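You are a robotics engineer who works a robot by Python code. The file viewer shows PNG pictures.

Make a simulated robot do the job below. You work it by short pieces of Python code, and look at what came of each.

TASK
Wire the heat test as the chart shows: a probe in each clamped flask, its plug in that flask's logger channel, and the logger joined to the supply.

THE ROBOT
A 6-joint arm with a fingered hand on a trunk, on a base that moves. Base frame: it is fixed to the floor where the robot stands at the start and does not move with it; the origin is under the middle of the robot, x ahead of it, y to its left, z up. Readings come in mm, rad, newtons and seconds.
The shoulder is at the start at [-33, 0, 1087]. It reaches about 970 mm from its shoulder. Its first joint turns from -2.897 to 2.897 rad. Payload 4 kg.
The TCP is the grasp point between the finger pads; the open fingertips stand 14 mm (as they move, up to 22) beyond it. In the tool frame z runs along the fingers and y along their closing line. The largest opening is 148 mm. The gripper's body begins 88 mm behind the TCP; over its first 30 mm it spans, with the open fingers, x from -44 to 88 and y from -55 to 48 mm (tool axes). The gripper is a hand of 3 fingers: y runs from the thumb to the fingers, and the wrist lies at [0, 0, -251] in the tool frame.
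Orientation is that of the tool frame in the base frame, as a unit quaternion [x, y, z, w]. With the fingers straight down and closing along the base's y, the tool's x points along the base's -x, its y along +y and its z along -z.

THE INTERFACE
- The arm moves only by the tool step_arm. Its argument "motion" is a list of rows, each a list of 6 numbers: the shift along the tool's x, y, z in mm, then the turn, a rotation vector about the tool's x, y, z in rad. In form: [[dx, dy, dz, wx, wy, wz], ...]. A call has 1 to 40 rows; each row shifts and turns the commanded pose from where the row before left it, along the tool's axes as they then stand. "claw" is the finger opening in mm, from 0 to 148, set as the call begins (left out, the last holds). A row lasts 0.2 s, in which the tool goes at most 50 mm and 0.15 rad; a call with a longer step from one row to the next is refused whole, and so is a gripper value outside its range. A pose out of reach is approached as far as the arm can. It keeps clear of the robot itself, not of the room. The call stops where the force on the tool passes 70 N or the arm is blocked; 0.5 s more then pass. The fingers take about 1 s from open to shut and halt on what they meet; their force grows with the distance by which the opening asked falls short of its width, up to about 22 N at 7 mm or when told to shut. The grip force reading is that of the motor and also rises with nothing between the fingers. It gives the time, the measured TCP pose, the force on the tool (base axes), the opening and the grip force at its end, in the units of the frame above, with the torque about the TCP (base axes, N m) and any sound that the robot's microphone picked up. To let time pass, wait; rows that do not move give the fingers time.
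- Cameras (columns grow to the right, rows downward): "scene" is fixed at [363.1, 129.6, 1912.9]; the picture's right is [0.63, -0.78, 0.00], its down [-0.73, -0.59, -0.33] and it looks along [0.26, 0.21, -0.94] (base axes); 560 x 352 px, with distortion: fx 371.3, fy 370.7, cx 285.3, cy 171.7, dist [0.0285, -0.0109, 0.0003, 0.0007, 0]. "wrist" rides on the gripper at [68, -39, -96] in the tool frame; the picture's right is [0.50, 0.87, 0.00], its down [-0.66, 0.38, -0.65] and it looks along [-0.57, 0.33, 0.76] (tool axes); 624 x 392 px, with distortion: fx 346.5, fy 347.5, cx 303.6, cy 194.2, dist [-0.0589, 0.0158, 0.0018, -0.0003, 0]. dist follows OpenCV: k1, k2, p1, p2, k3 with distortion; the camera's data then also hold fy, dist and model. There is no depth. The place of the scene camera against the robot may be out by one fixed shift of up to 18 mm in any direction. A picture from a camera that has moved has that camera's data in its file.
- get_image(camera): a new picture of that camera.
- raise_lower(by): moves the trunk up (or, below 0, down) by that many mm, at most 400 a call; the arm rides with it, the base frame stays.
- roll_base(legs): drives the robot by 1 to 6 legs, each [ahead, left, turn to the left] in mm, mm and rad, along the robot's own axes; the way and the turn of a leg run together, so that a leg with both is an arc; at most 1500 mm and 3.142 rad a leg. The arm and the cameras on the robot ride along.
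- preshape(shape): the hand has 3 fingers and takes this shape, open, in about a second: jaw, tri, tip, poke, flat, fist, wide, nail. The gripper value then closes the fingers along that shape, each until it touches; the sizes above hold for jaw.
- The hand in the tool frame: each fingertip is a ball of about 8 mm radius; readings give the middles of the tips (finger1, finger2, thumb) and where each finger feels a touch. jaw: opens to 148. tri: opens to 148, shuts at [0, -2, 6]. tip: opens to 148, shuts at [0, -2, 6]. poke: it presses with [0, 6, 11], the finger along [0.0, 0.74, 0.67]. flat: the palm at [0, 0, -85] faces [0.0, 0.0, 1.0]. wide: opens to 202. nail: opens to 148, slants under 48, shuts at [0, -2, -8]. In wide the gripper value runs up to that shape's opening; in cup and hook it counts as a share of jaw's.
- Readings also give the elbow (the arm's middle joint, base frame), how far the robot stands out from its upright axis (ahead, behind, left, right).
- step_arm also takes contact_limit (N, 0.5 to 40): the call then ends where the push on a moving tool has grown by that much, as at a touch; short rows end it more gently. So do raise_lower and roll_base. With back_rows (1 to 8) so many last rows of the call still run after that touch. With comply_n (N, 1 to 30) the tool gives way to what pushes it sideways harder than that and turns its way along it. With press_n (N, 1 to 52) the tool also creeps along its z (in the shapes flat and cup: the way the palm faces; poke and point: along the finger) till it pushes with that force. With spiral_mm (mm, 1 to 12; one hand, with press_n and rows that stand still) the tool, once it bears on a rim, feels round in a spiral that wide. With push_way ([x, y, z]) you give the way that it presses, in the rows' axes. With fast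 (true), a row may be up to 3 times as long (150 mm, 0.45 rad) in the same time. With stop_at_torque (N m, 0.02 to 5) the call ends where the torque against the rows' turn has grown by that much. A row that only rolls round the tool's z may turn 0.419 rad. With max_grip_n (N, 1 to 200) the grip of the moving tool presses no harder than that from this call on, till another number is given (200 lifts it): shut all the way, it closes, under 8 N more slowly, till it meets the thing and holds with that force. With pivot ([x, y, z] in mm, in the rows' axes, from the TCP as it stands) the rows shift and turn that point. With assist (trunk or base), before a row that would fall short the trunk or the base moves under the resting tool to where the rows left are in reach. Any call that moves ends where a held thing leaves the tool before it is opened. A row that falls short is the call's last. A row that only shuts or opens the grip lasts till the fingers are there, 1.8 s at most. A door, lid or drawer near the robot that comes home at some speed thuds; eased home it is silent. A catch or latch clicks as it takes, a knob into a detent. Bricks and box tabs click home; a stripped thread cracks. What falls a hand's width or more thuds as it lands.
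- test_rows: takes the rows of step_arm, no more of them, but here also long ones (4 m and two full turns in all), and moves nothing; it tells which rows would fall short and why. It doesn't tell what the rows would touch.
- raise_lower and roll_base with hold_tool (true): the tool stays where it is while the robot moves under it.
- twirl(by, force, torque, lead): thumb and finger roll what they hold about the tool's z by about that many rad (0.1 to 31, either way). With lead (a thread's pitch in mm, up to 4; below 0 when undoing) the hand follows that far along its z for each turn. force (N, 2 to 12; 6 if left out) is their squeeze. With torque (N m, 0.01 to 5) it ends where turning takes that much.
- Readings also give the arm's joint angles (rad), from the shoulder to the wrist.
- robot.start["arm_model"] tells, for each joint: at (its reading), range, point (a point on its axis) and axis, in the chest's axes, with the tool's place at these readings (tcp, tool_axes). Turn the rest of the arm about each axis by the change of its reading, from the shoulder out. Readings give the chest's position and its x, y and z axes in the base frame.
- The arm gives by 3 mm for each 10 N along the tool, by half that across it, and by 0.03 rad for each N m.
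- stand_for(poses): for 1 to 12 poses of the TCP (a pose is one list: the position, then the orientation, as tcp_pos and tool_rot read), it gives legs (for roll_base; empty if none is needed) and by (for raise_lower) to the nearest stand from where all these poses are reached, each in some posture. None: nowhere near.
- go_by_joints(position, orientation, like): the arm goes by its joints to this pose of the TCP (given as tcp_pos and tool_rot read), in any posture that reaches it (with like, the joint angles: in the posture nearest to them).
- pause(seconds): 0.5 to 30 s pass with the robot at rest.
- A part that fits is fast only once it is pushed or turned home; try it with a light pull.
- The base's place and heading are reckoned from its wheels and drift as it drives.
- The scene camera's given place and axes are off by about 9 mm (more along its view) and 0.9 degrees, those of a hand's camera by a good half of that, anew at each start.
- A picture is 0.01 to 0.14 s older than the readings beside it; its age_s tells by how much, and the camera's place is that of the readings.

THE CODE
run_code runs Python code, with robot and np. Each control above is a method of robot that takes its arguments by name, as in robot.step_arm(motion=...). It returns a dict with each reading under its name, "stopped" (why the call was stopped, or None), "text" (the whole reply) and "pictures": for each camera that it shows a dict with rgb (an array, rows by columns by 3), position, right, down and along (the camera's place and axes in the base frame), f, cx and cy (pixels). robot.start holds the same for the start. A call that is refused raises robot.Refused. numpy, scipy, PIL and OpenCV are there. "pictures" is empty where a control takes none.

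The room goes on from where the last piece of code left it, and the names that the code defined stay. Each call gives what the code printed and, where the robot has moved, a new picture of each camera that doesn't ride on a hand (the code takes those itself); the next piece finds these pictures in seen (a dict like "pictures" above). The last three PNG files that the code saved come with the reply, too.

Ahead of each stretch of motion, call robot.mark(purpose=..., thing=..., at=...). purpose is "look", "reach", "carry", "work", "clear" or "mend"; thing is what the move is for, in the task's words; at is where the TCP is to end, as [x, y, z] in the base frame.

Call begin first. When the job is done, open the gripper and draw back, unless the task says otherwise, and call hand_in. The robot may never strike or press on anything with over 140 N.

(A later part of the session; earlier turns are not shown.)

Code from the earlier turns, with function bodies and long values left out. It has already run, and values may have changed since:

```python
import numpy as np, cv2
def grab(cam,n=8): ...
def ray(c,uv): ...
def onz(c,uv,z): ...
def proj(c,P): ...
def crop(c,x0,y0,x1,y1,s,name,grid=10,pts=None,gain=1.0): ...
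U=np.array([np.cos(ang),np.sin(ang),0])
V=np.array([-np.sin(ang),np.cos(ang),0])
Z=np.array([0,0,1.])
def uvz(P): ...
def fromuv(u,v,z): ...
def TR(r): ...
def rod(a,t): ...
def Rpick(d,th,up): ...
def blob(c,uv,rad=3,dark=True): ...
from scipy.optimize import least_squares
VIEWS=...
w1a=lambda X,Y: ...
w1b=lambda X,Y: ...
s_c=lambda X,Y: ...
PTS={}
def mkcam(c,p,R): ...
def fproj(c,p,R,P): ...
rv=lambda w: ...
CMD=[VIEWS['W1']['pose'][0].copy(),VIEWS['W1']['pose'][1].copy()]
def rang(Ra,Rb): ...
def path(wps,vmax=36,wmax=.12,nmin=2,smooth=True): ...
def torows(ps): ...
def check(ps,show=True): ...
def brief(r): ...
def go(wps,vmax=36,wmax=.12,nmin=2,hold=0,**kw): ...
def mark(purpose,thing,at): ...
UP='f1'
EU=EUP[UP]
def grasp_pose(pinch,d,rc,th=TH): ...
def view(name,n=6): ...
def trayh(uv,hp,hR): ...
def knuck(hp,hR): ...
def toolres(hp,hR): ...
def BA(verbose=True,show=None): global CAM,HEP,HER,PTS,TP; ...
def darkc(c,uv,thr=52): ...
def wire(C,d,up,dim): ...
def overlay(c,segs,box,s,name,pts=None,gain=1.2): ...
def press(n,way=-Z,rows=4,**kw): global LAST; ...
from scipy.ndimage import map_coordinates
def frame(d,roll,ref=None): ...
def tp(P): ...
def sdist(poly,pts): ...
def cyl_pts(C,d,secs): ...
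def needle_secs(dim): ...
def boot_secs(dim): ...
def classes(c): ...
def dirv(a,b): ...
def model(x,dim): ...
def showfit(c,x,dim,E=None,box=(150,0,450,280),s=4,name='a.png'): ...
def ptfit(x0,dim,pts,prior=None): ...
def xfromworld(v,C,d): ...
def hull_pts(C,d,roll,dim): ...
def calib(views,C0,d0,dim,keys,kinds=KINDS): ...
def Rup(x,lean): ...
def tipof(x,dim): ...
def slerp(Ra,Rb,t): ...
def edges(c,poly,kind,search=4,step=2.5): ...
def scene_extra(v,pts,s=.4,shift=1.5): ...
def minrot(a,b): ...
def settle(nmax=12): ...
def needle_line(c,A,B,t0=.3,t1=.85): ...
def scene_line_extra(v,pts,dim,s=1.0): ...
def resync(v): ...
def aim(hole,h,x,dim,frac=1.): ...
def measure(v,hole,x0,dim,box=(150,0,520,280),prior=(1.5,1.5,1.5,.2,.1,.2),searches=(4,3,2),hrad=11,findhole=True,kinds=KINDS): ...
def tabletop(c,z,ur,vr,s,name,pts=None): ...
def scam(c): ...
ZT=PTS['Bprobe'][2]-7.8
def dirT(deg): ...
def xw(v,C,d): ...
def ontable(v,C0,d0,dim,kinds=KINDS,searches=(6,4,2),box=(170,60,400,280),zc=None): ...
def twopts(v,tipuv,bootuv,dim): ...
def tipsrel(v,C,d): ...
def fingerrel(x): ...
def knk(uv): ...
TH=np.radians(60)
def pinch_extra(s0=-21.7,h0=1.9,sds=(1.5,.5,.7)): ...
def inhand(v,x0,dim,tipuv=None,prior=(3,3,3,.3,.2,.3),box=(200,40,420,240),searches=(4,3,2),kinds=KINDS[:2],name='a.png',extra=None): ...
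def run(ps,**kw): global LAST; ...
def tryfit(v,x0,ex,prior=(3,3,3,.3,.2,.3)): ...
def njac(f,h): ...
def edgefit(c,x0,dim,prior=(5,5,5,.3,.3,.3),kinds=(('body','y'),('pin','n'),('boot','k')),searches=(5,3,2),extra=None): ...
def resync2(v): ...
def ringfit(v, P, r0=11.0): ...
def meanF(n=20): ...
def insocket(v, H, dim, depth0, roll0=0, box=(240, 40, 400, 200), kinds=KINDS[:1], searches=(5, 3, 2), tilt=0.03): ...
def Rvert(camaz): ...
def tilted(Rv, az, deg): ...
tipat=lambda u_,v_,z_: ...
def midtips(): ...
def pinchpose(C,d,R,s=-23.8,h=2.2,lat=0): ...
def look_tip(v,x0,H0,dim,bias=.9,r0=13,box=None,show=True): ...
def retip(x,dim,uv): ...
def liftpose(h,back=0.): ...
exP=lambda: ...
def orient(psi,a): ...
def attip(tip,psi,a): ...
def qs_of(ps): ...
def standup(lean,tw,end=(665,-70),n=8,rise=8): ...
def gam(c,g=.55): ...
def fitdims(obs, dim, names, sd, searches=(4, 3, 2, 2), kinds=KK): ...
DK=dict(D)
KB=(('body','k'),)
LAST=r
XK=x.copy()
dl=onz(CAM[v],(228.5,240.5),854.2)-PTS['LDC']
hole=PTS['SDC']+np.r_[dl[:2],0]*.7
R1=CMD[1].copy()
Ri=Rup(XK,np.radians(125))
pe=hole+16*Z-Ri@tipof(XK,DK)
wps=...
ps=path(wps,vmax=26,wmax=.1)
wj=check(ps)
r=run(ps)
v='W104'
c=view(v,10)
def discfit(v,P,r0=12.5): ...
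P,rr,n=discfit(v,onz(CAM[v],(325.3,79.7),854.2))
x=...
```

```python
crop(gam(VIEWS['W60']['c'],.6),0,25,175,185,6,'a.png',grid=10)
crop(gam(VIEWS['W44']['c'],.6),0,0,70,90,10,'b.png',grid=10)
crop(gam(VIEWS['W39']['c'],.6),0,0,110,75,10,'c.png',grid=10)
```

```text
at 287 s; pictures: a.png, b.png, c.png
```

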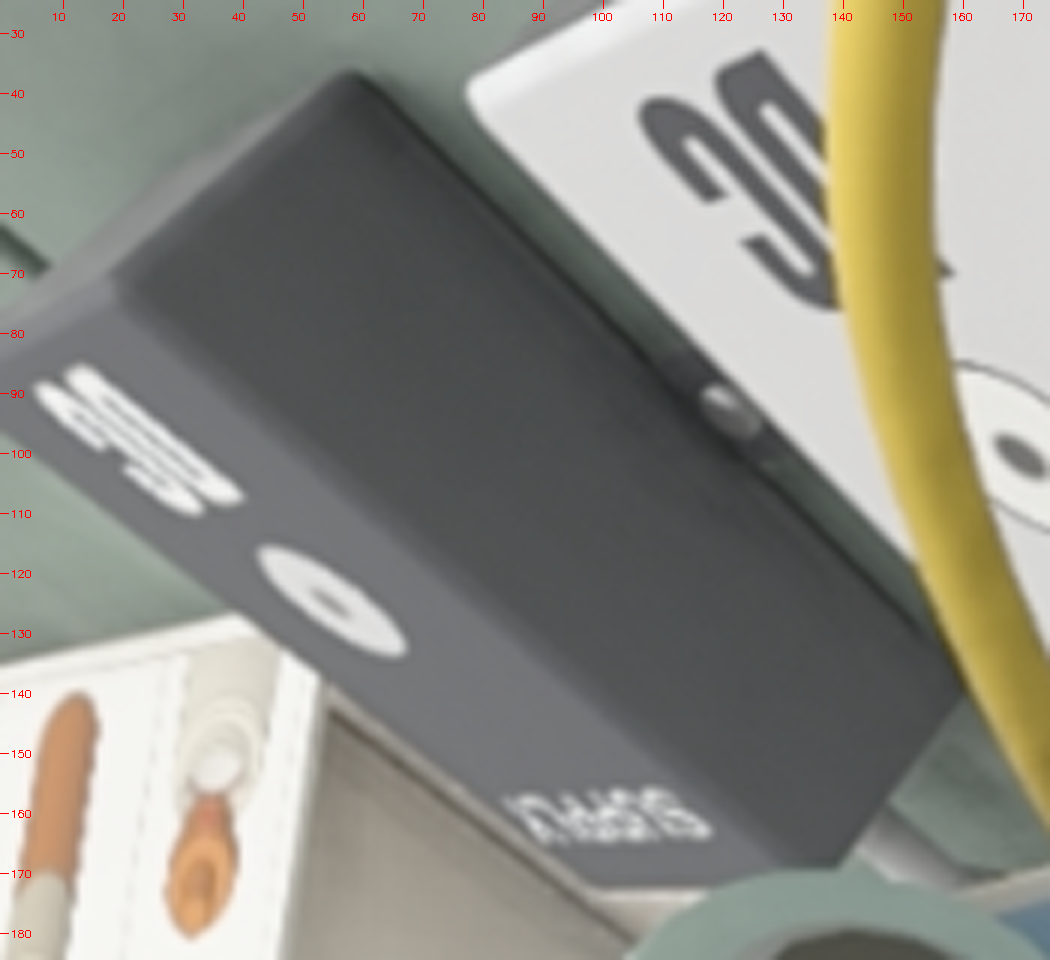

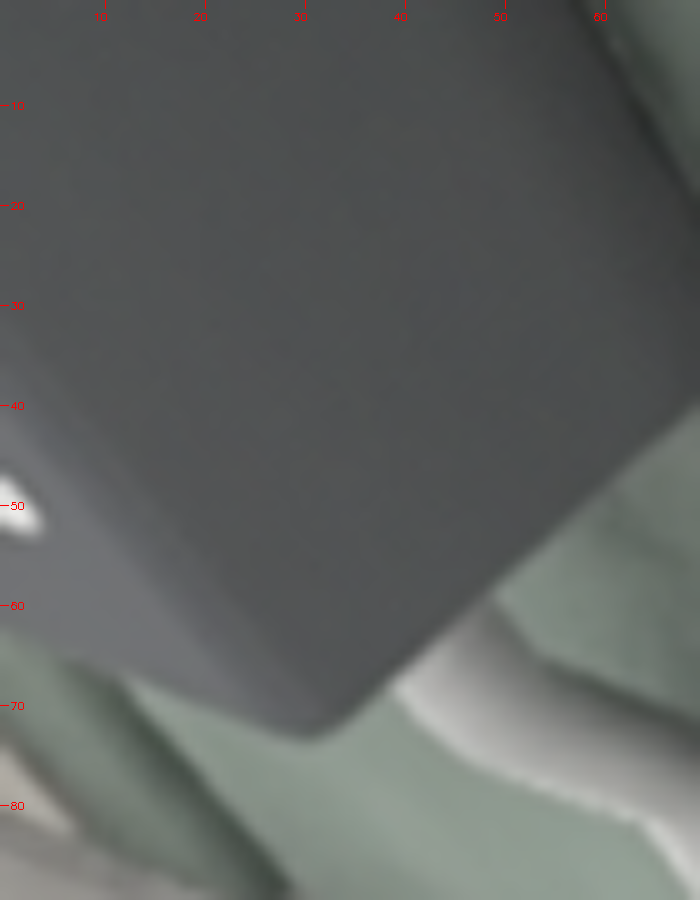

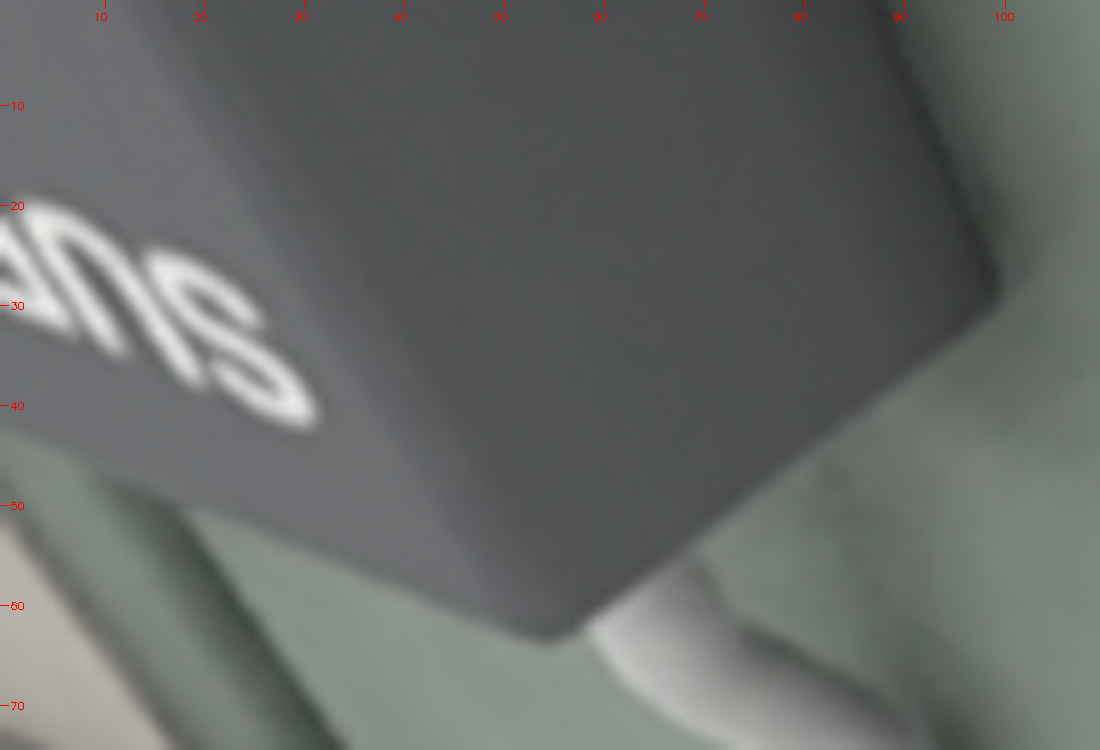

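```python
def tri2(rays):
    A=np.zeros((3,3)); b=np.zeros(3)
    for o,d in rays:
        d=d/np.linalg.norm(d); M=np.eye(3)-np.outer(d,d); A+=M; b+=M@o
    return np.linalg.solve(A,b)
S12=VIEWS['S12']['c']; C12=scam(S12)
for k,uv in (('SDC',(54.7,124.7)),('LDC',(170,100.3))):
    su=blob(S12,proj(C12,PTS[k]),2.2); P=tri2([ray(CAM['W60'],uv),ray(C12,su)]); print(k,uvz(P).round(1),uvz(onz(C12,su,854.2)).round(1),uvz(onz(CAM['W60'],uv,854.2)).round(1))
```

```text
SDC [ 815.1 -327.4  854.4] [ 815.8 -327.5  854.2] [ 814.6 -327.3  854.2]
LDC [ 816.7 -127.   854.4] [ 816.8 -127.   854.2] [ 816.8 -127.3  854.2]
at 287 s; pictures: none, as the robot has not moved
```

```python
H=fromuv(816.8,-331.5,854.2); XK=retip(x,DK,(318.7,97.2)); t=tipof(XK,DK); XK[:3]+=1.*(t-HEP)/np.linalg.norm(t-HEP)
resync2(v); pe,Ri=aim(H,2.2,XK,DK,frac=.5)
mark('work',"first black plug, into the supply's DC socket",pe-6*Z)
r=go([(pe+2.5*Z,Ri),(pe,Ri)],vmax=5,wmax=.035,nmin=3)
print(settle()); v='W105'; c=view(v,10)
H,rr,n=discfit(v,H,12.85); p,R=VIEWS[v]['pose']; print(uvz(H).round(1),round(rr,2),n,'tip-hole',uvz(p+R@tipof(XK,DK)-H).round(1),tp(tipof(XK,DK)).round(1),proj(CAM[v],H).round(1))
crop(gam(c,.8),295,70,345,120,18,'b.png',grid=5,pts=[tp(tipof(XK,DK)),proj(CAM[v],H)])
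```

```text
rows 3 margin 0.87 jump 0.02 err 0.0 min|j5| 0.43 [ 0.41  0.52  0.    1.7  -0.42  0.43 -1.04]
stop: None | t 288.0 | tcp [869.3, 41.9, 912.5] d [-2.   0.4  1.8] | F [-0.9, 0.0, -0.1] T [-0.01, 0.01, 0.0] | gap 0.2 gf 3.4 tips [[5.1, 2.5, 4.9], [-7.2, 5.6, 6.1], [0.3, -8.9, 6.6]] | q [0.41, 0.515, 0.0, 1.703, -0.422, 0.433, -1.035]
    touch: [-, [-4.1, 2.2, 7.1], -]
    joints allow a turn about the tool's z of: [4.014, -1.92]
1
[ 817.  -332.1  854.2] 12.93 52 tip-hole [-0.9  0.9  3.9] [318.7  97.2] [319.7  93.1]
at 288 s; pictures: scene, b.png
```

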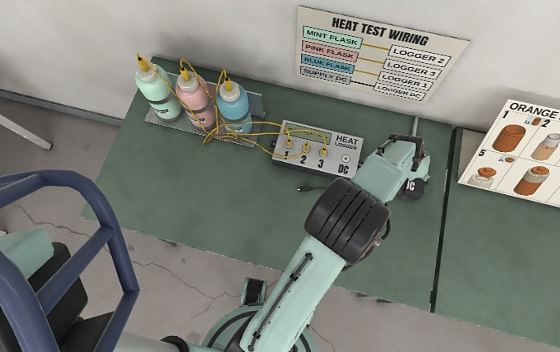

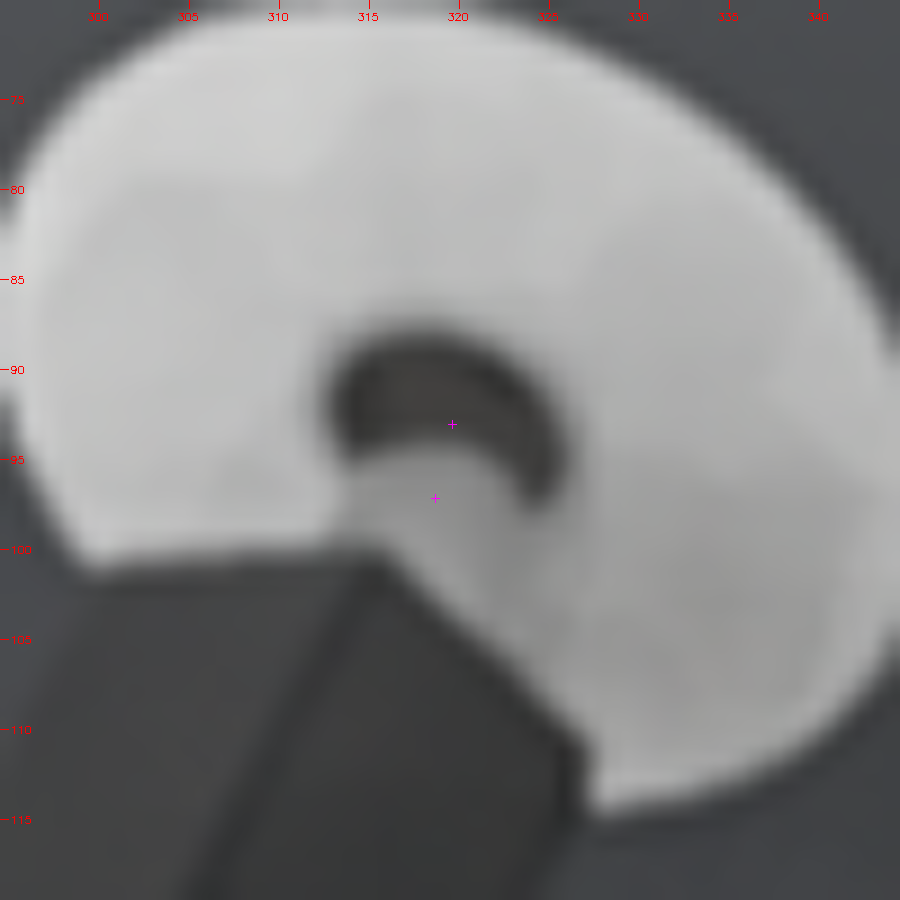

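```python
p0=CMD[0].copy(); R0=CMD[1].copy(); off=.4*U-.9*V-2.7*Z; Ts3=VIEWS[v]['pose'][0].copy()
r=run([(p0+off*[.8,.8,.4],R0),(p0+off,R0)])
print(settle()); v='W106'; c=view(v,10); print('moved',uvz(VIEWS[v]['pose'][0]-Ts3).round(1))
H,rr,n=discfit(v,H,12.85); p,R=VIEWS[v]['pose']; print(uvz(H).round(1),round(rr,2),n,'tip-hole',uvz(p+R@tipof(XK,DK)-H).round(1),tp(tipof(XK,DK)).round(1),proj(CAM[v],H).round(1))
crop(gam(c,.8),295,70,345,120,18,'b.png',grid=5,pts=[tp(tipof(XK,DK)),proj(CAM[v],H)])
```

```text
stop: None | t 288.8 | tcp [870.2, 39.0, 909.3] d [-1.8 -1.8  1.3] | F [-0.2, 0.3, -0.1] T [0.02, 0.01, -0.02] | gap 0.2 gf 3.3 tips [[5.1, 2.5, 4.9], [-7.2, 5.6, 6.1], [0.3, -8.9, 6.6]] | q [0.412, 0.522, 0.0, 1.703, -0.426, 0.428, -1.031]
    touch: [-, [-3.5, 2.4, 7.1], -]
    joints allow a turn about the tool's z of: [4.014, -1.92]
1
moved [-0.3 -1.9 -3.6]
[ 816.  -332.9  854.2] 12.9 48 tip-hole [-0.3 -0.2  0.3] [318.7  97.2] [319.4  97.3]
at 289 s; pictures: scene, b.png
```

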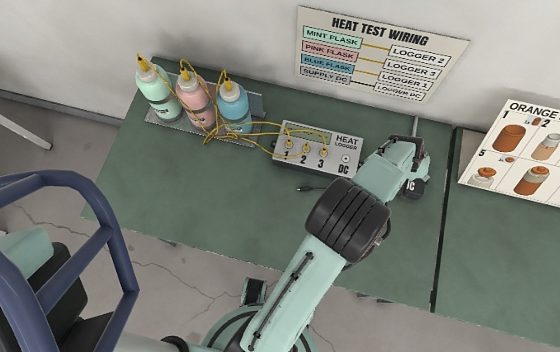

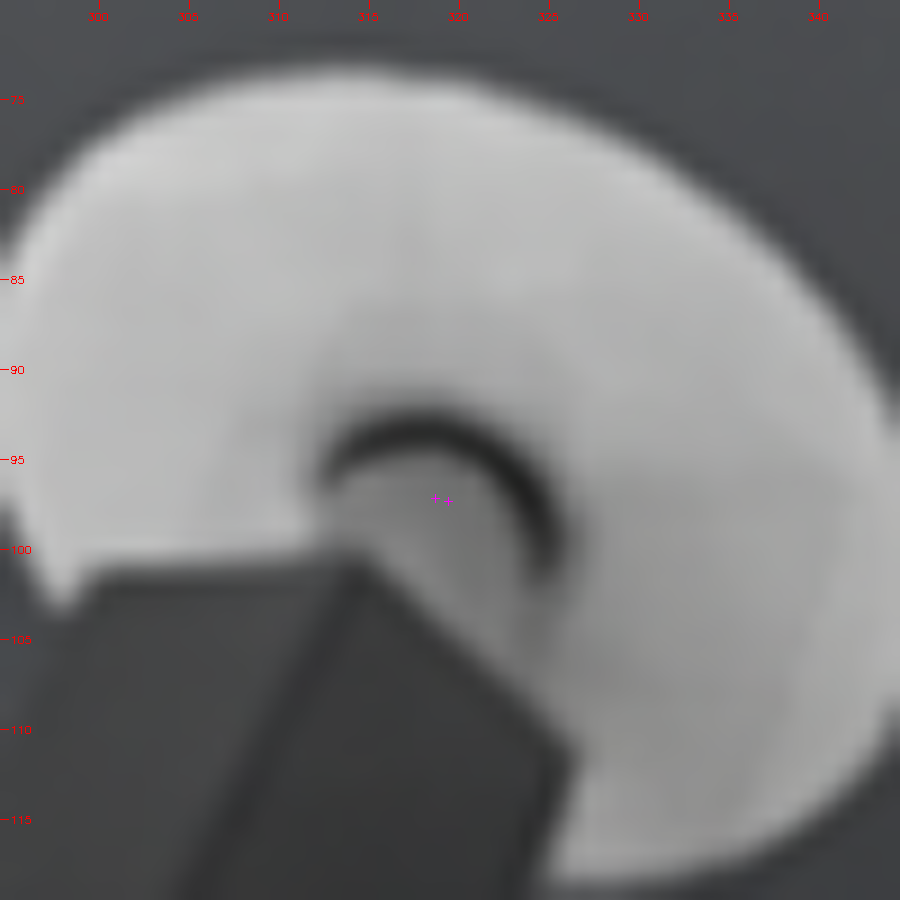

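```python
Ts3=VIEWS[v]['pose'][0].copy(); p0=CMD[0].copy()
r=run([(p0+(.2*U+.2*V)-h*Z,R0) for h in (1.1,2.2,3.3,4.4,5.4,6.2)],contact_limit=3.5)
print(settle()); v='W107'; c=view(v,10); mv=uvz(VIEWS[v]['pose'][0]-Ts3); print('moved',mv.round(1))
H,rr,n=discfit(v,H,12.85); print(uvz(H),rr,n)
y,xx=insocket(v,H,DK,max(0,-mv[2]-.3),XK[5],box=(270,60,380,170),tilt=.08,kinds=KB); fingerrel(xx)
```

```text
stop: stopped in row 6: the force on the tool changed by as much as was asked; the commanded pose now lies on the row's line, as far along as the tool got | t 290.6 | tcp [870.9, 42.8, 905.2] d [0. 0. 0.] | F [-0.2, 0.4, 1.0] T [0.03, -0.01, -0.04] | gap 0.2 gf 7.9 tips [[5.4, 2.3, 5.1], [-7.2, 5.6, 6.1], [0.3, -8.9, 6.6]] | q [0.408, 0.527, 0.0, 1.703, -0.435, 0.422, -1.023]
    joints allow a turn about the tool's z of: [4.014, -1.92]
    stopped in row 6: the force on the tool changed by as much as was asked; the commanded pose now lies on the row's line, as far along as the tool got
3
moved [ 1.3  2.2 -3.9]
[ 816.72568261 -331.31339933  854.2       ] 12.84880962223696 44
depth 2.8 of 10.4 tilt [-0.1  0.2] roll -13 off [-0.03 -0.24] {'body': 37}
finger s,rad,ang [(-21.4, 14.4, 96), (-25.0, 9.4, 156), (-24.0, 9.9, 40)]
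at 291 s; pictures: scene, a.png
```

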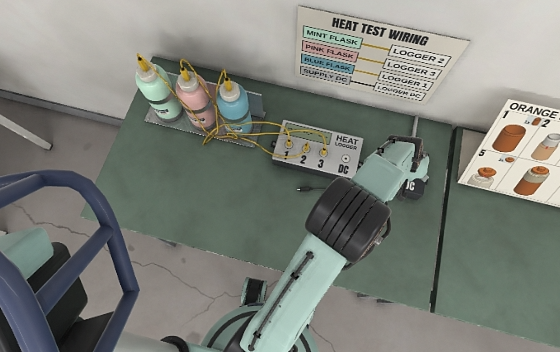

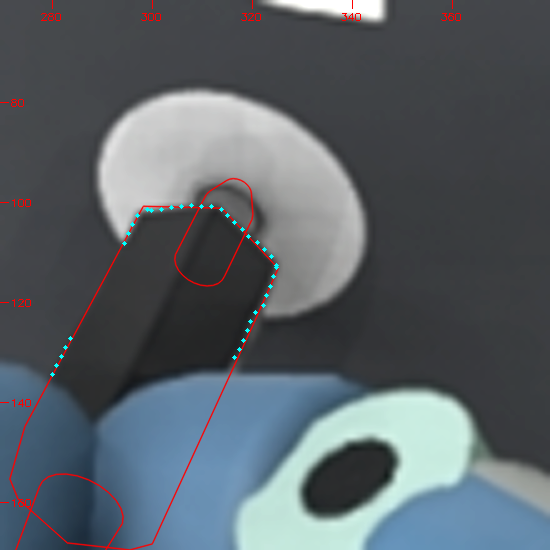

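```python
HS=H.copy(); zs=854.2-y[0]+DK['pin']+28.6
CMD[0],CMD[1]=TR(LAST); Rv=minrot(CMD[1]@Z,-Z)@CMD[1]@rod(Z,-.3); pv=np.r_[HS[:2],zs+6+8.2]
mark('work',"first black plug, pressed home in the supply's DC socket",pv-8*Z)
p0=CMD[0].copy(); R0=CMD[1].copy()
ts=[0,.06,.16,.3,.46,.63,.8,.93,1]
ps=[(p0+(pv-p0)*[t,t,t]+1.0*np.sin(np.pi*t)*Z,slerp(R0,Rv,t)) for t in ts]; wj=check(ps); print(uvz(pv-p0)); assert wj[0]>.1
r=run(ps,claw=11.5)
print(settle()); v='W108'; c=view(v,10)
P,rr,n=discfit(v,HS,12.85); print(None if P is None else uvz(P),rr,n)
y,xx=insocket(v,HS if P is None else P,DK,2.8,xx[5]+.3,box=(240,80,360,210),tilt=.12,searches=(8,4,2),kinds=KB); fingerrel(xx)
crop(gam(c,.6),240,80,360,220,7,'b.png')
```

```text
rows 9 margin 0.87 jump 0.16 err 0.0 min|j5| 0.43 [ 0.51  0.75  0.    1.2   0.09  1.06 -1.85]
[ 6.2106683  -9.81058197 -0.5784514 ]
stop: None | t 293.4 | tcp [879.9, 34.7, 904.3] d [-0.7 -1.7 -0.3] | F [0.2, -0.8, 0.1] T [0.01, 0.01, -0.01] | gap 12.0 gf 0.1 tips [[12.2, 7.0, 6.5], [-11.8, 7.4, 5.6], [0.2, -12.3, 6.3]] | q [0.517, 0.745, 0.0, 1.206, 0.093, 1.051, -1.854]
    joints allow a turn about the tool's z of: [4.712, -1.047]
1
[ 815.61651541 -331.48361047  854.2       ] 12.767671205016327 37
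depth 1.6 of 10.4 tilt [-3.5  5.9] roll -2 off [0.02 0.12] {'body': 35}
finger s,rad,ang [(-17.5, 18.2, 94), (-20.4, 13.1, -169), (-20.3, 10.3, -8)]
at 293 s; pictures: scene, a.png, b.png
```

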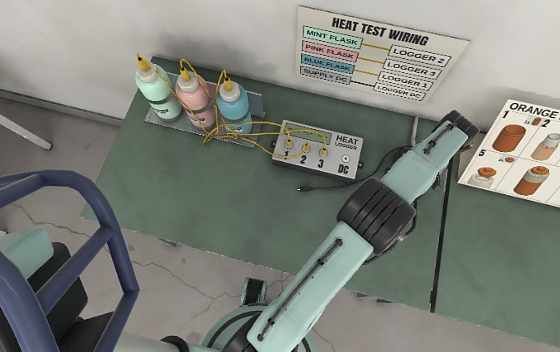

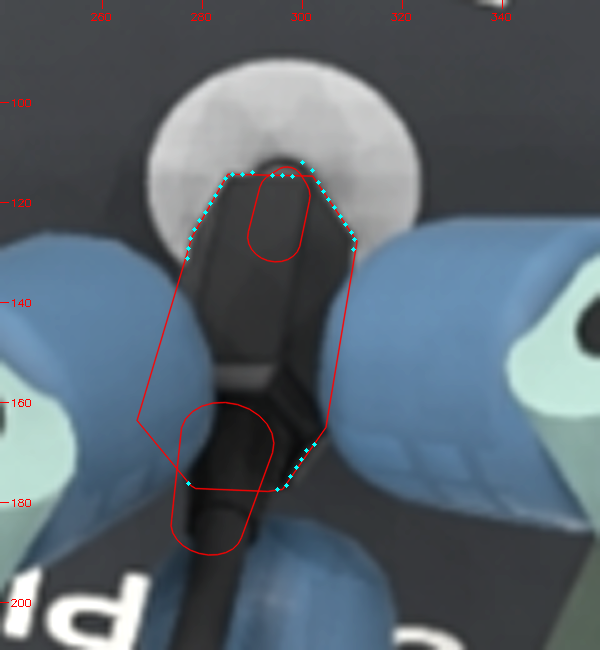

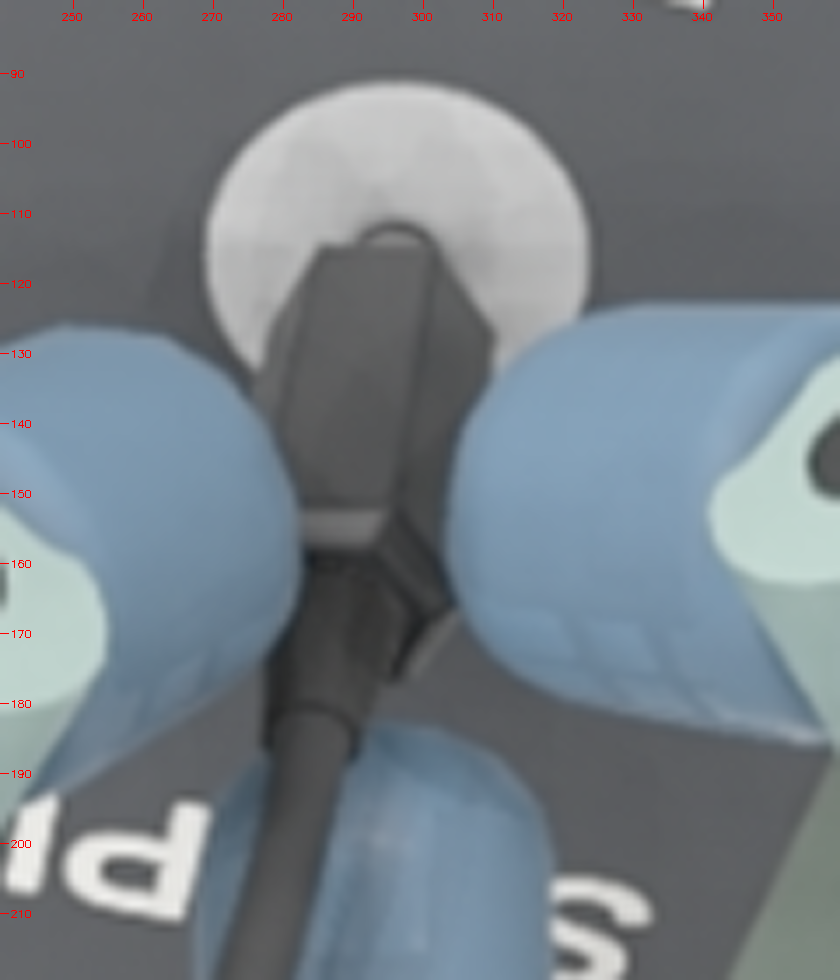

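```python
print(uvz(VIEWS[v]['pose'][0]-P).round(1))
p0=CMD[0].copy(); R0=CMD[1].copy(); p1=p0+1.4*Z+1.2*V
r=run([(p1,R0)]*2,claw=0,max_grip_n=14); z0=r['tcp_pos'][2]
r=press(26,rows=10); print('down',z0-r['tcp_pos'][2])
print(settle()); v='W109'; c=view(v,10)
P,rr,n=discfit(v,P,12.85); print(None if P is None else uvz(P),rr,n)
y,xx=insocket(v,P,DK,float(np.clip(2.5+z0-r['tcp_pos'][2]-2,2,10.4)),xx[5],box=(240,80,360,210),kinds=KB); fingerrel(xx)
```

```text
[ 0.1 -0.8 49.1]
stop: None | t 294.3 | tcp [880.0, 36.3, 906.1] d [-0.1 -1.2  0.1] | F [0.5, -0.4, 0.3] T [-0.02, 0.03, 0.01] | gap 1.5 gf 10.1 tips [[4.9, 2.8, 6.5], [-11.5, 5.6, 5.2], [0.4, -10.1, 5.5]] | q [0.515, 0.742, 0.0, 1.208, 0.093, 1.052, -1.85]
    touch: [[-0.6, -0.2, 7.6], [-7.2, 2.1, 7.3], [-2.8, -3.8, 7.0]]
    joints allow a turn about the tool's z of: [4.712, -1.047]
stop: None | t 296.6 | tcp [879.5, 35.8, 901.0] d [-0.6 -1.7 -5. ] | F [-1.6, 1.2, 27.5] T [0.04, 0.0, 0.06] | gap 1.7 gf 13.9 tips [[2.4, 3.2, 4.1], [-8.7, 6.3, 5.8], [-0.1, -7.4, 6.2]] | q [0.513, 0.749, 0.0, 1.211, 0.096, 1.033, -1.854]
    mean force: [-1.62, 1.23, 20.77]
    touch: [[1.3, 1.7, 12.2], [-8.2, 3.6, 10.5], [-2.0, -4.3, 8.5]]
    joints allow a turn about the tool's z of: [4.712, -1.047]
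down 5.100000000000023
1
[ 815.33238445 -331.71281166  854.2       ] 12.884030235217256 44
depth 3.2 of 10.4 tilt [-0.5  3.9] roll -3 off [ 0.08 -0.04] {'body': 35}
finger s,rad,ang [(-20.8, 7.6, 126), (-19.3, 12.5, -169), (-19.4, 4.0, -15)]
at 297 s; pictures: scene, a.png
```

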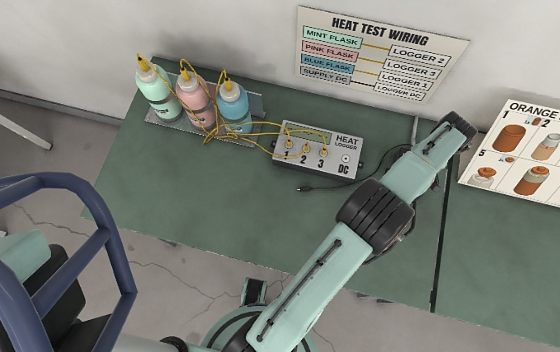

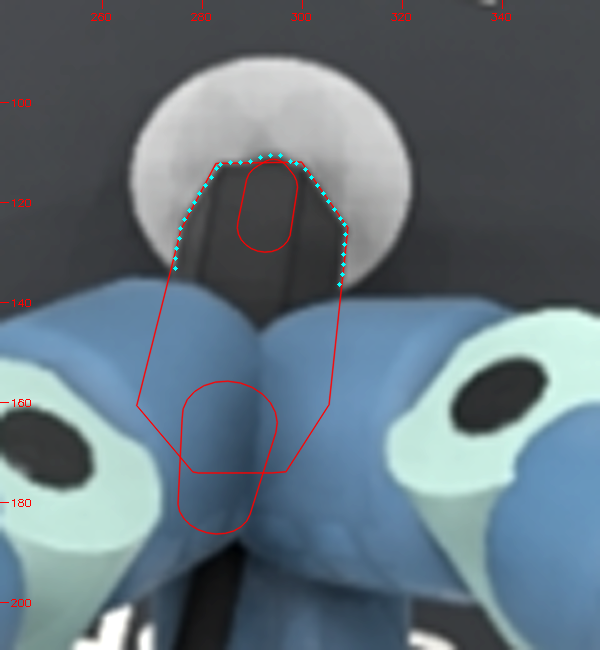

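```python
z0=r['tcp_pos'][2]; sh=CMD[1].T@(-.5*U+2.5*V)
rows=[[float(a) for a in sh/3]+[0.,0.,0.]]*3+[[0.]*6]*5
r=robot.step_arm(motion=rows,press_n=30,push_way=[float(a) for a in CMD[1].T@(-Z)]); LAST=r; CMD[0]=TR(r)[0]; brief(r); print('down',z0-r['tcp_pos'][2])
print(settle()); v='W110'; c=view(v,10)
P,rr,n=discfit(v,P,12.85); print(None if P is None else uvz(P),rr,n)
y,xx=insocket(v,P,DK,float(np.clip(y[0]+z0-r['tcp_pos'][2],2,10.4)),xx[5],box=(240,80,360,210),kinds=KB); fingerrel(xx)
```

```text
stop: None | t 298.4 | tcp [878.0, 38.5, 898.2] d [0. 0. 0.] | F [-4.1, -1.4, 28.8] T [-0.06, 0.01, 0.0] | gap 2.4 gf 14.3 tips [[2.4, 3.2, 4.1], [-8.7, 6.3, 5.8], [-0.1, -7.4, 6.2]] | q [0.51, 0.749, 0.0, 1.223, 0.093, 1.021, -1.848]
    mean force: [-4.09, -0.9, 28.81]
    touch: [[1.1, 2.0, 11.5], [-7.4, 3.6, 9.8], [-1.7, -5.0, 8.8]]
    joints allow a turn about the tool's z of: [4.712, -1.047]
    heard: snap
down 2.7999999999999545
1
[ 816.28593556 -331.07836851  854.2       ] 12.911595721846405 39
depth 7.3 of 10.4 tilt [-0.8  1.2] roll 0 off [ 0.05 -0.04] {'body': 34}
finger s,rad,ang [(-22.3, 7.5, 111), (-20.9, 10.9, -174), (-20.5, 5.3, -5)]
at 298 s; pictures: scene, a.png
```

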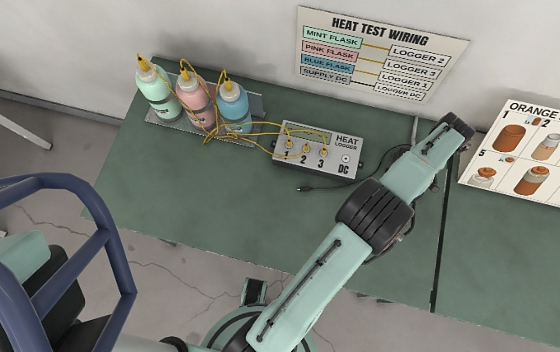

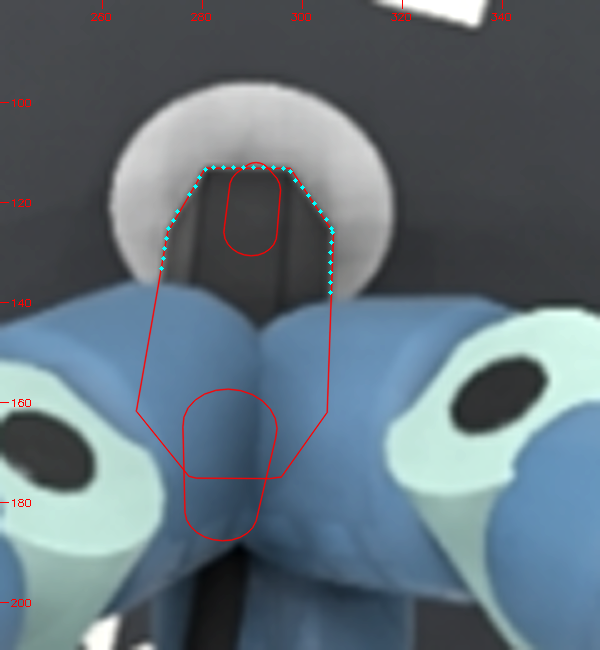

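```python
S=grab('scene',14); SC=scam(S); tabletop(gam(SC,.8) if 'f64' in SC else SC,ZT+6.5,(640,800),(-200,60),4.6,'s.png')
print(uvz(np.array(LAST['chest position'])))
```

```text
[ 228.23434074  -26.65643842 1091.4       ]
at 298 s; pictures: s.png
```

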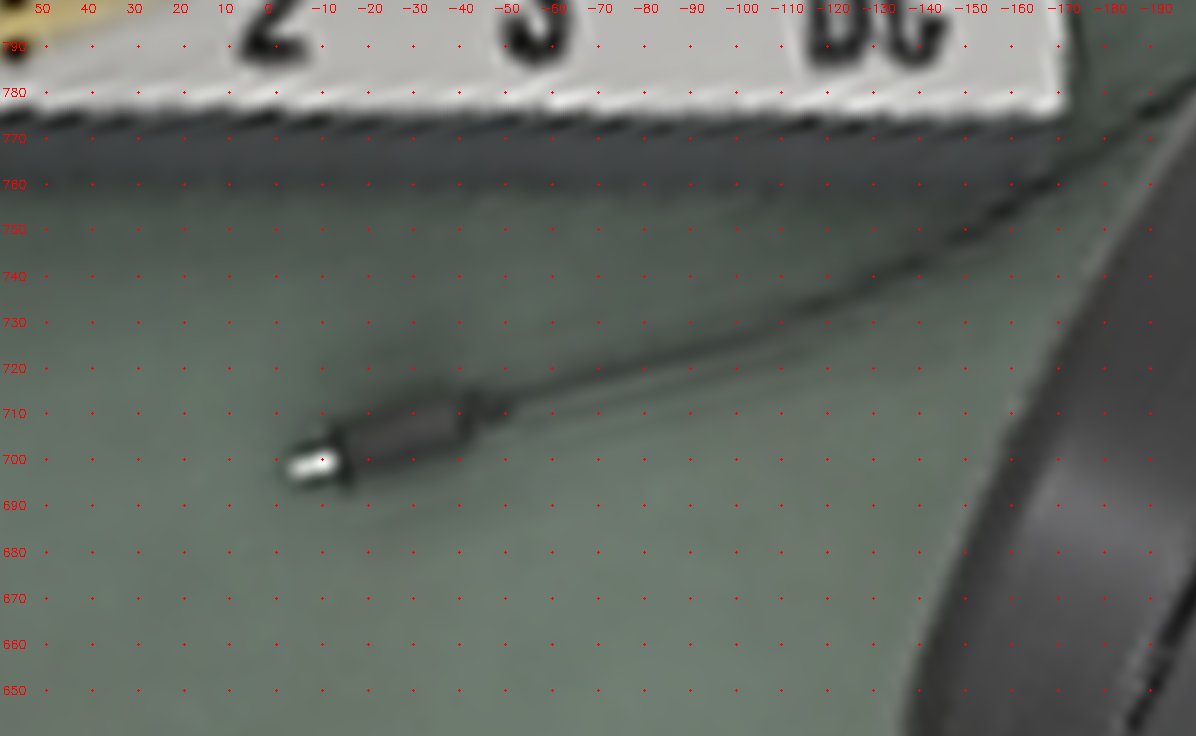

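```python
CMD[0],CMD[1]=TR(LAST); CMD[0]=CMD[0]-8*Z; p0=CMD[0].copy(); R0=CMD[1].copy()
Ck=fromuv(704.5,-32,ZT+6.5); dk=dirT(105.5)
Rg=Rpick(dirT(72),TH,UP); mt=6*Z-10*EU; pg=np.r_[(Ck-34*dk)[:2],ZT+9]-Rg@mt
ps0=[(p0+5*Z,R0),(p0+11*Z,R0),(p0+28*Z,R0),(p0+52*Z,R0),(p0+74*Z-6*U,R0)]
sv=list(CMD); CMD[0],CMD[1]=ps0[-1]
ps1=path([(fromuv(755,-265,975),slerp(R0,Rg,.25)),(fromuv(700,-130,915),slerp(R0,Rg,.8)),(pg+50*Z-8*U-6*V,Rg),(pg+26*Z-3*U,Rg)],vmax=36,wmax=.13); CMD[0],CMD[1]=sv
wj=check(ps0+ps1); assert wj[2]<1 and wj[0]>.05 and wj[1]<.35
mark('clear',"black plug in the supply",ps0[-1][0]); r=run(ps0,claw=30)
mark('reach',"second plug of the black lead",pg); r=run(ps1,claw=24)
print(settle()); v='W111'; c=view(v,10); crop(gam(c,.75),0,0,624,392,2,'w.png',grid=50)
tabletop(gam(dict(CAM[v],f64=c['f64']),.75),ZT+5,(650,790),(-150,20),6.5,'t.png')
```

```text
rows 20 margin 0.61 jump 0.12 err 0.0 min|j5| 1.02 [ 0.55  0.76  0.    1.94  1.23  1.21 -1.8 ]
stop: None | t 299.9 | tcp [872.5, 36.9, 957.3] d [-0.   0.9 -6.9] | F [0.9, 0.6, 0.3] T [0.0, 0.01, -0.01] | gap 29.7 gf 0.0 tips [[20.1, 12.0, 5.5], [-20.0, 11.7, 6.3], [-0.6, -23.0, 5.3]] | q [0.522, 0.661, 0.0, 1.204, 0.091, 1.134, -1.852]
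    joints allow a turn about the tool's z of: [4.712, -1.047]
stop: None | t 303.2 | tcp [673.6, 234.3, 842.7] d [-0.1 -0.7 -4.2] | F [-1.3, -0.2, 0.4] T [0.0, 0.01, -0.02] | gap 24.7 gf 0.0 tips [[17.2, 10.2, 6.5], [-17.5, 10.4, 5.8], [-0.1, -19.7, 5.5]] | q [0.552, 0.775, 0.0, 1.936, 1.216, 1.218, -1.803]
    joints allow a turn about the tool's z of: [4.712, -1.222]
1
at 303 s; pictures: scene, w.png, t.png
```

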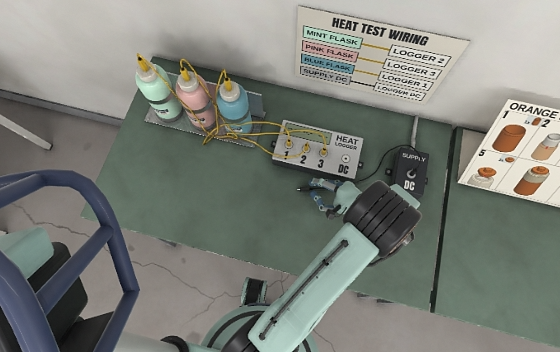

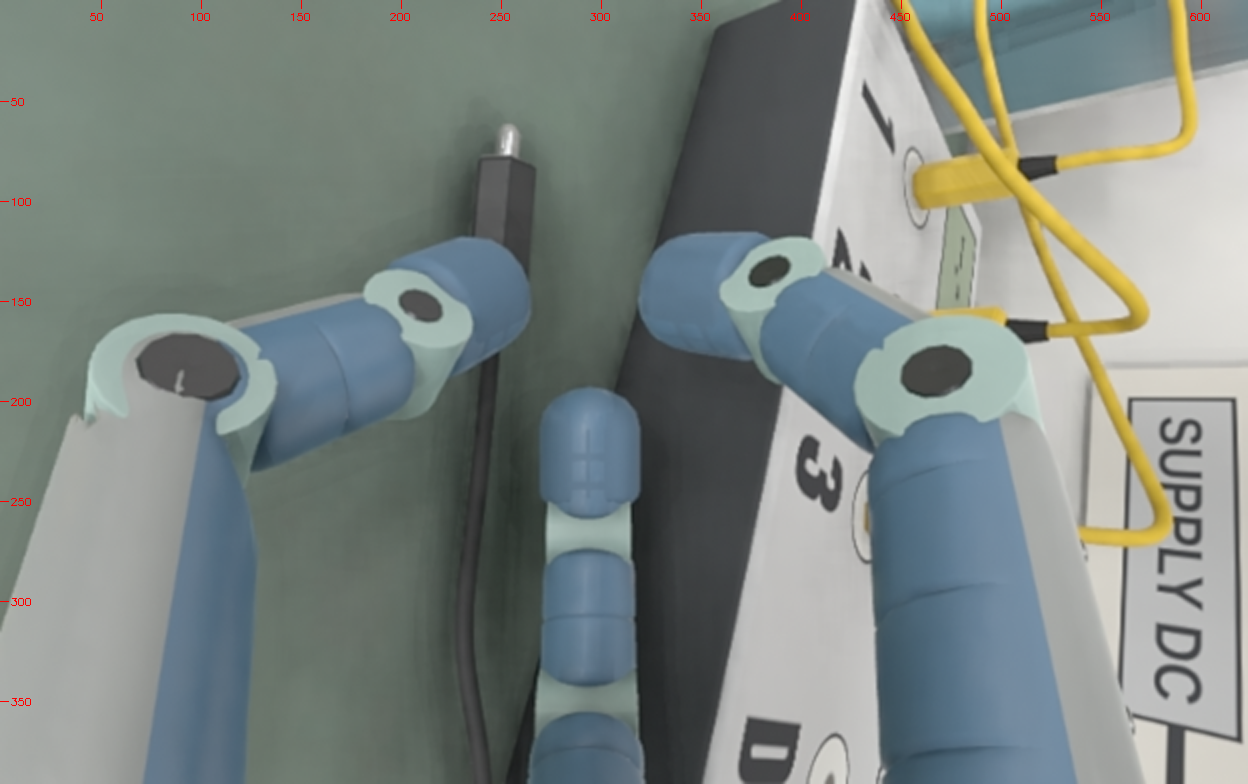

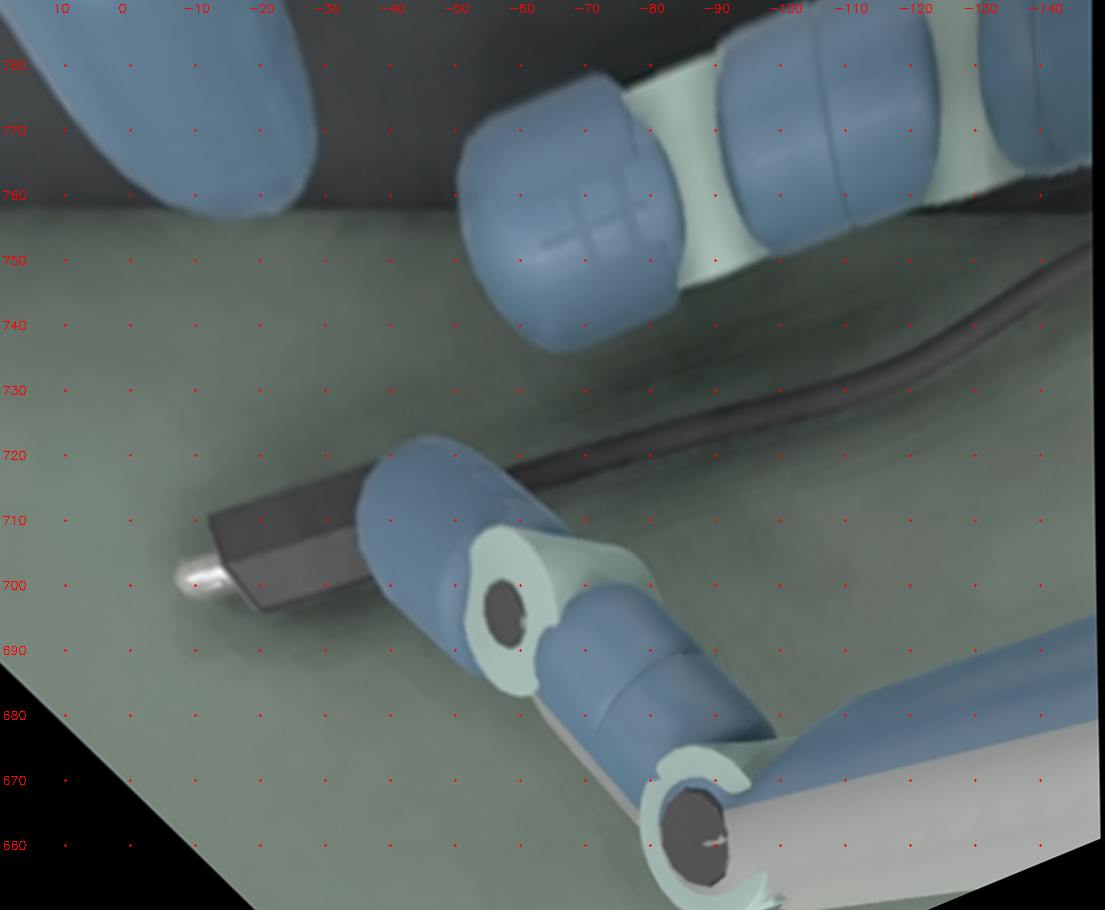

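```python
Ck,dk=ontable(v,Ck,dk,DK,kinds=KB,box=(200,50,320,200),searches=(8,4,3,2)); tipsrel(v,Ck,dk)
resync2(v); R0=CMD[1].copy(); mt=midtips()
pg=np.r_[(Ck-34*dk+1.0*U)[:2],ZT+9.3]-R0@mt; print(uvz(pg-CMD[0]).round(1))
r=go([(pg+9*Z,R0),(pg,R0)],vmax=7,contact_limit=4)
p,R=TR(r); print('tips',[uvz(q_).round(1) for q_ in np.array(r['fingertips'])@R.T+p])
v='W112'; c=view(v,6); crop(gam(c,.75),150,30,450,392,3,'w.png',grid=50)
```

```text
on table [706.3 -32.7 806.8] dir 107.5 {'body': 62}
tips s,lat,h [[-20.3, -3.2, 49.4], [-43.0, -8.5, 23.7], [-23.3, 20.2, 24.1]]
[  6.8   1.  -21.1]
rows 6 margin 0.64 jump 0.01 err 0.0 min|j5| 1.21 [ 0.54  0.83  0.    1.89  1.23  1.21 -1.81]
stop: None | t 304.9 | tcp [678.8, 237.0, 821.0] d [-1.1 -0.7  0. ] | F [-0.1, -0.4, -0.1] T [-0.02, 0.0, 0.0] | gap 24.7 gf 0.2 tips [[17.2, 10.2, 6.5], [-17.5, 10.4, 5.8], [-0.1, -19.7, 5.5]] | q [0.539, 0.829, 0.0, 1.897, 1.232, 1.206, -1.819]
    joints allow a turn about the tool's z of: [4.712, -1.047]
tips [array([721.1, -50.4, 835.1]), array([732.9, -70.5, 809.3]), array([699.7, -60.2, 809.8])]
at 305 s; pictures: scene, a.png, w.png
```

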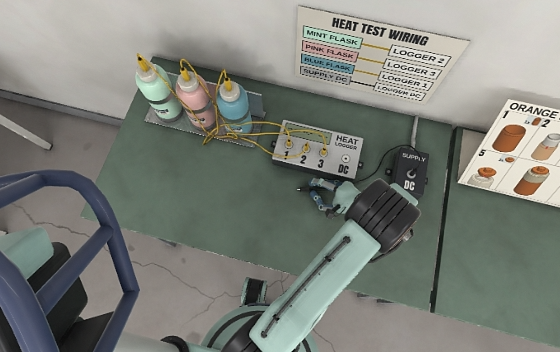

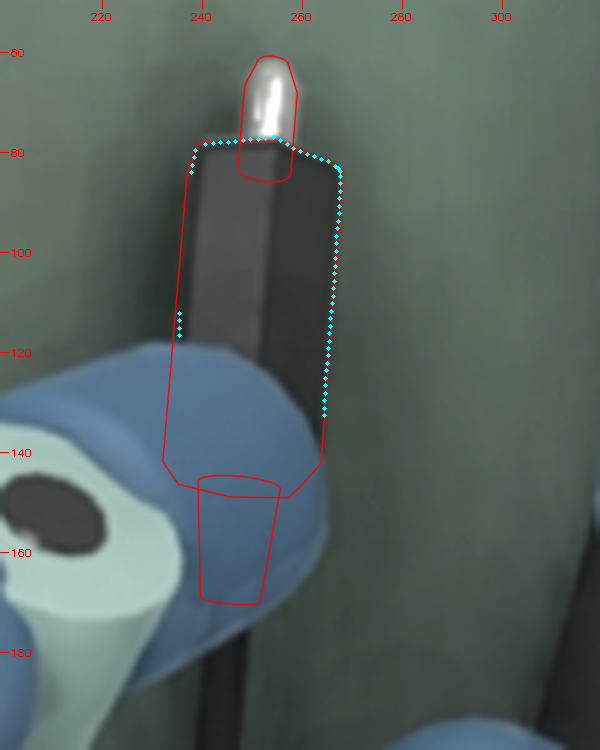

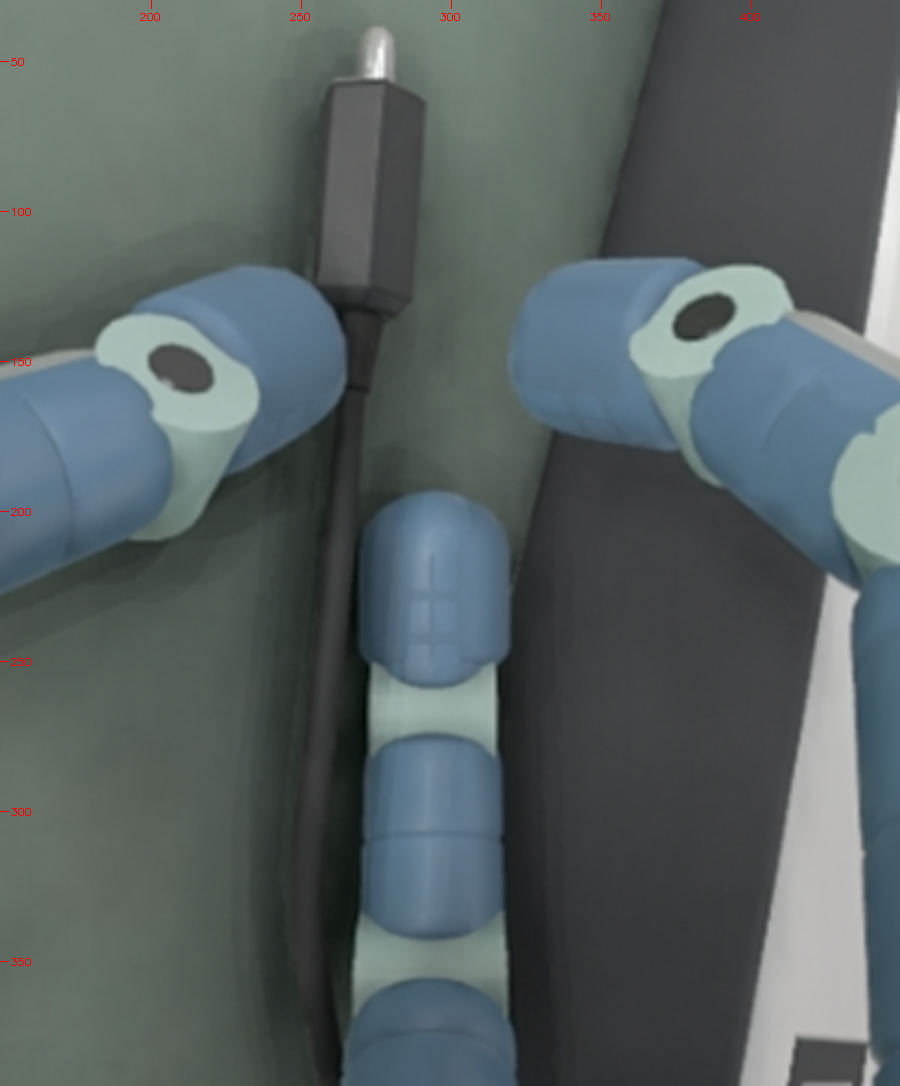

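```python
resync2(v); R0=CMD[1].copy(); m0=CMD[0]+R0@mt
def sweep(t,du=-47,dv=-5,rot=20):
    R=rod(Z,np.radians(rot)*t**1.5)@R0; return m0+t*(du*U+dv*V)-.6*min(1,4*t)*Z-R@mt,R
mark('work',"second black plug, drawn clear of the logger",sweep(1)[0])
ps=[sweep(t) for t in (.08,.2,.34,.48,.62,.76,.88,.96,1)]; check(ps); r=run(ps,contact_limit=6)
print(settle()); v='W113'; c=view(v,10); crop(gam(c,.75),150,30,450,392,3,'w.png',grid=50)
tabletop(gam(dict(CAM[v],f64=c['f64']),.75),ZT+6.5,(620,760),(-150,20),6.5,'t.png')
```

```text
rows 9 margin 0.67 jump 0.06 err 0.1 min|j5| 1.21 [ 0.54  0.86  0.    1.78  0.91  1.32 -1.82]
stop: None | t 307.3 | tcp [636.8, 214.2, 820.0] d [-2.2  0.9 -0.6] | F [0.0, 0.6, -1.2] T [0.0, -0.02, 0.01] | gap 24.6 gf 0.1 tips [[17.2, 10.2, 6.5], [-17.5, 10.4, 5.8], [-0.1, -19.7, 5.5]] | q [0.538, 0.86, 0.0, 1.791, 0.911, 1.316, -1.827]
    joints allow a turn about the tool's z of: [4.712, -1.047]
1
at 307 s; pictures: scene, w.png, t.png
```

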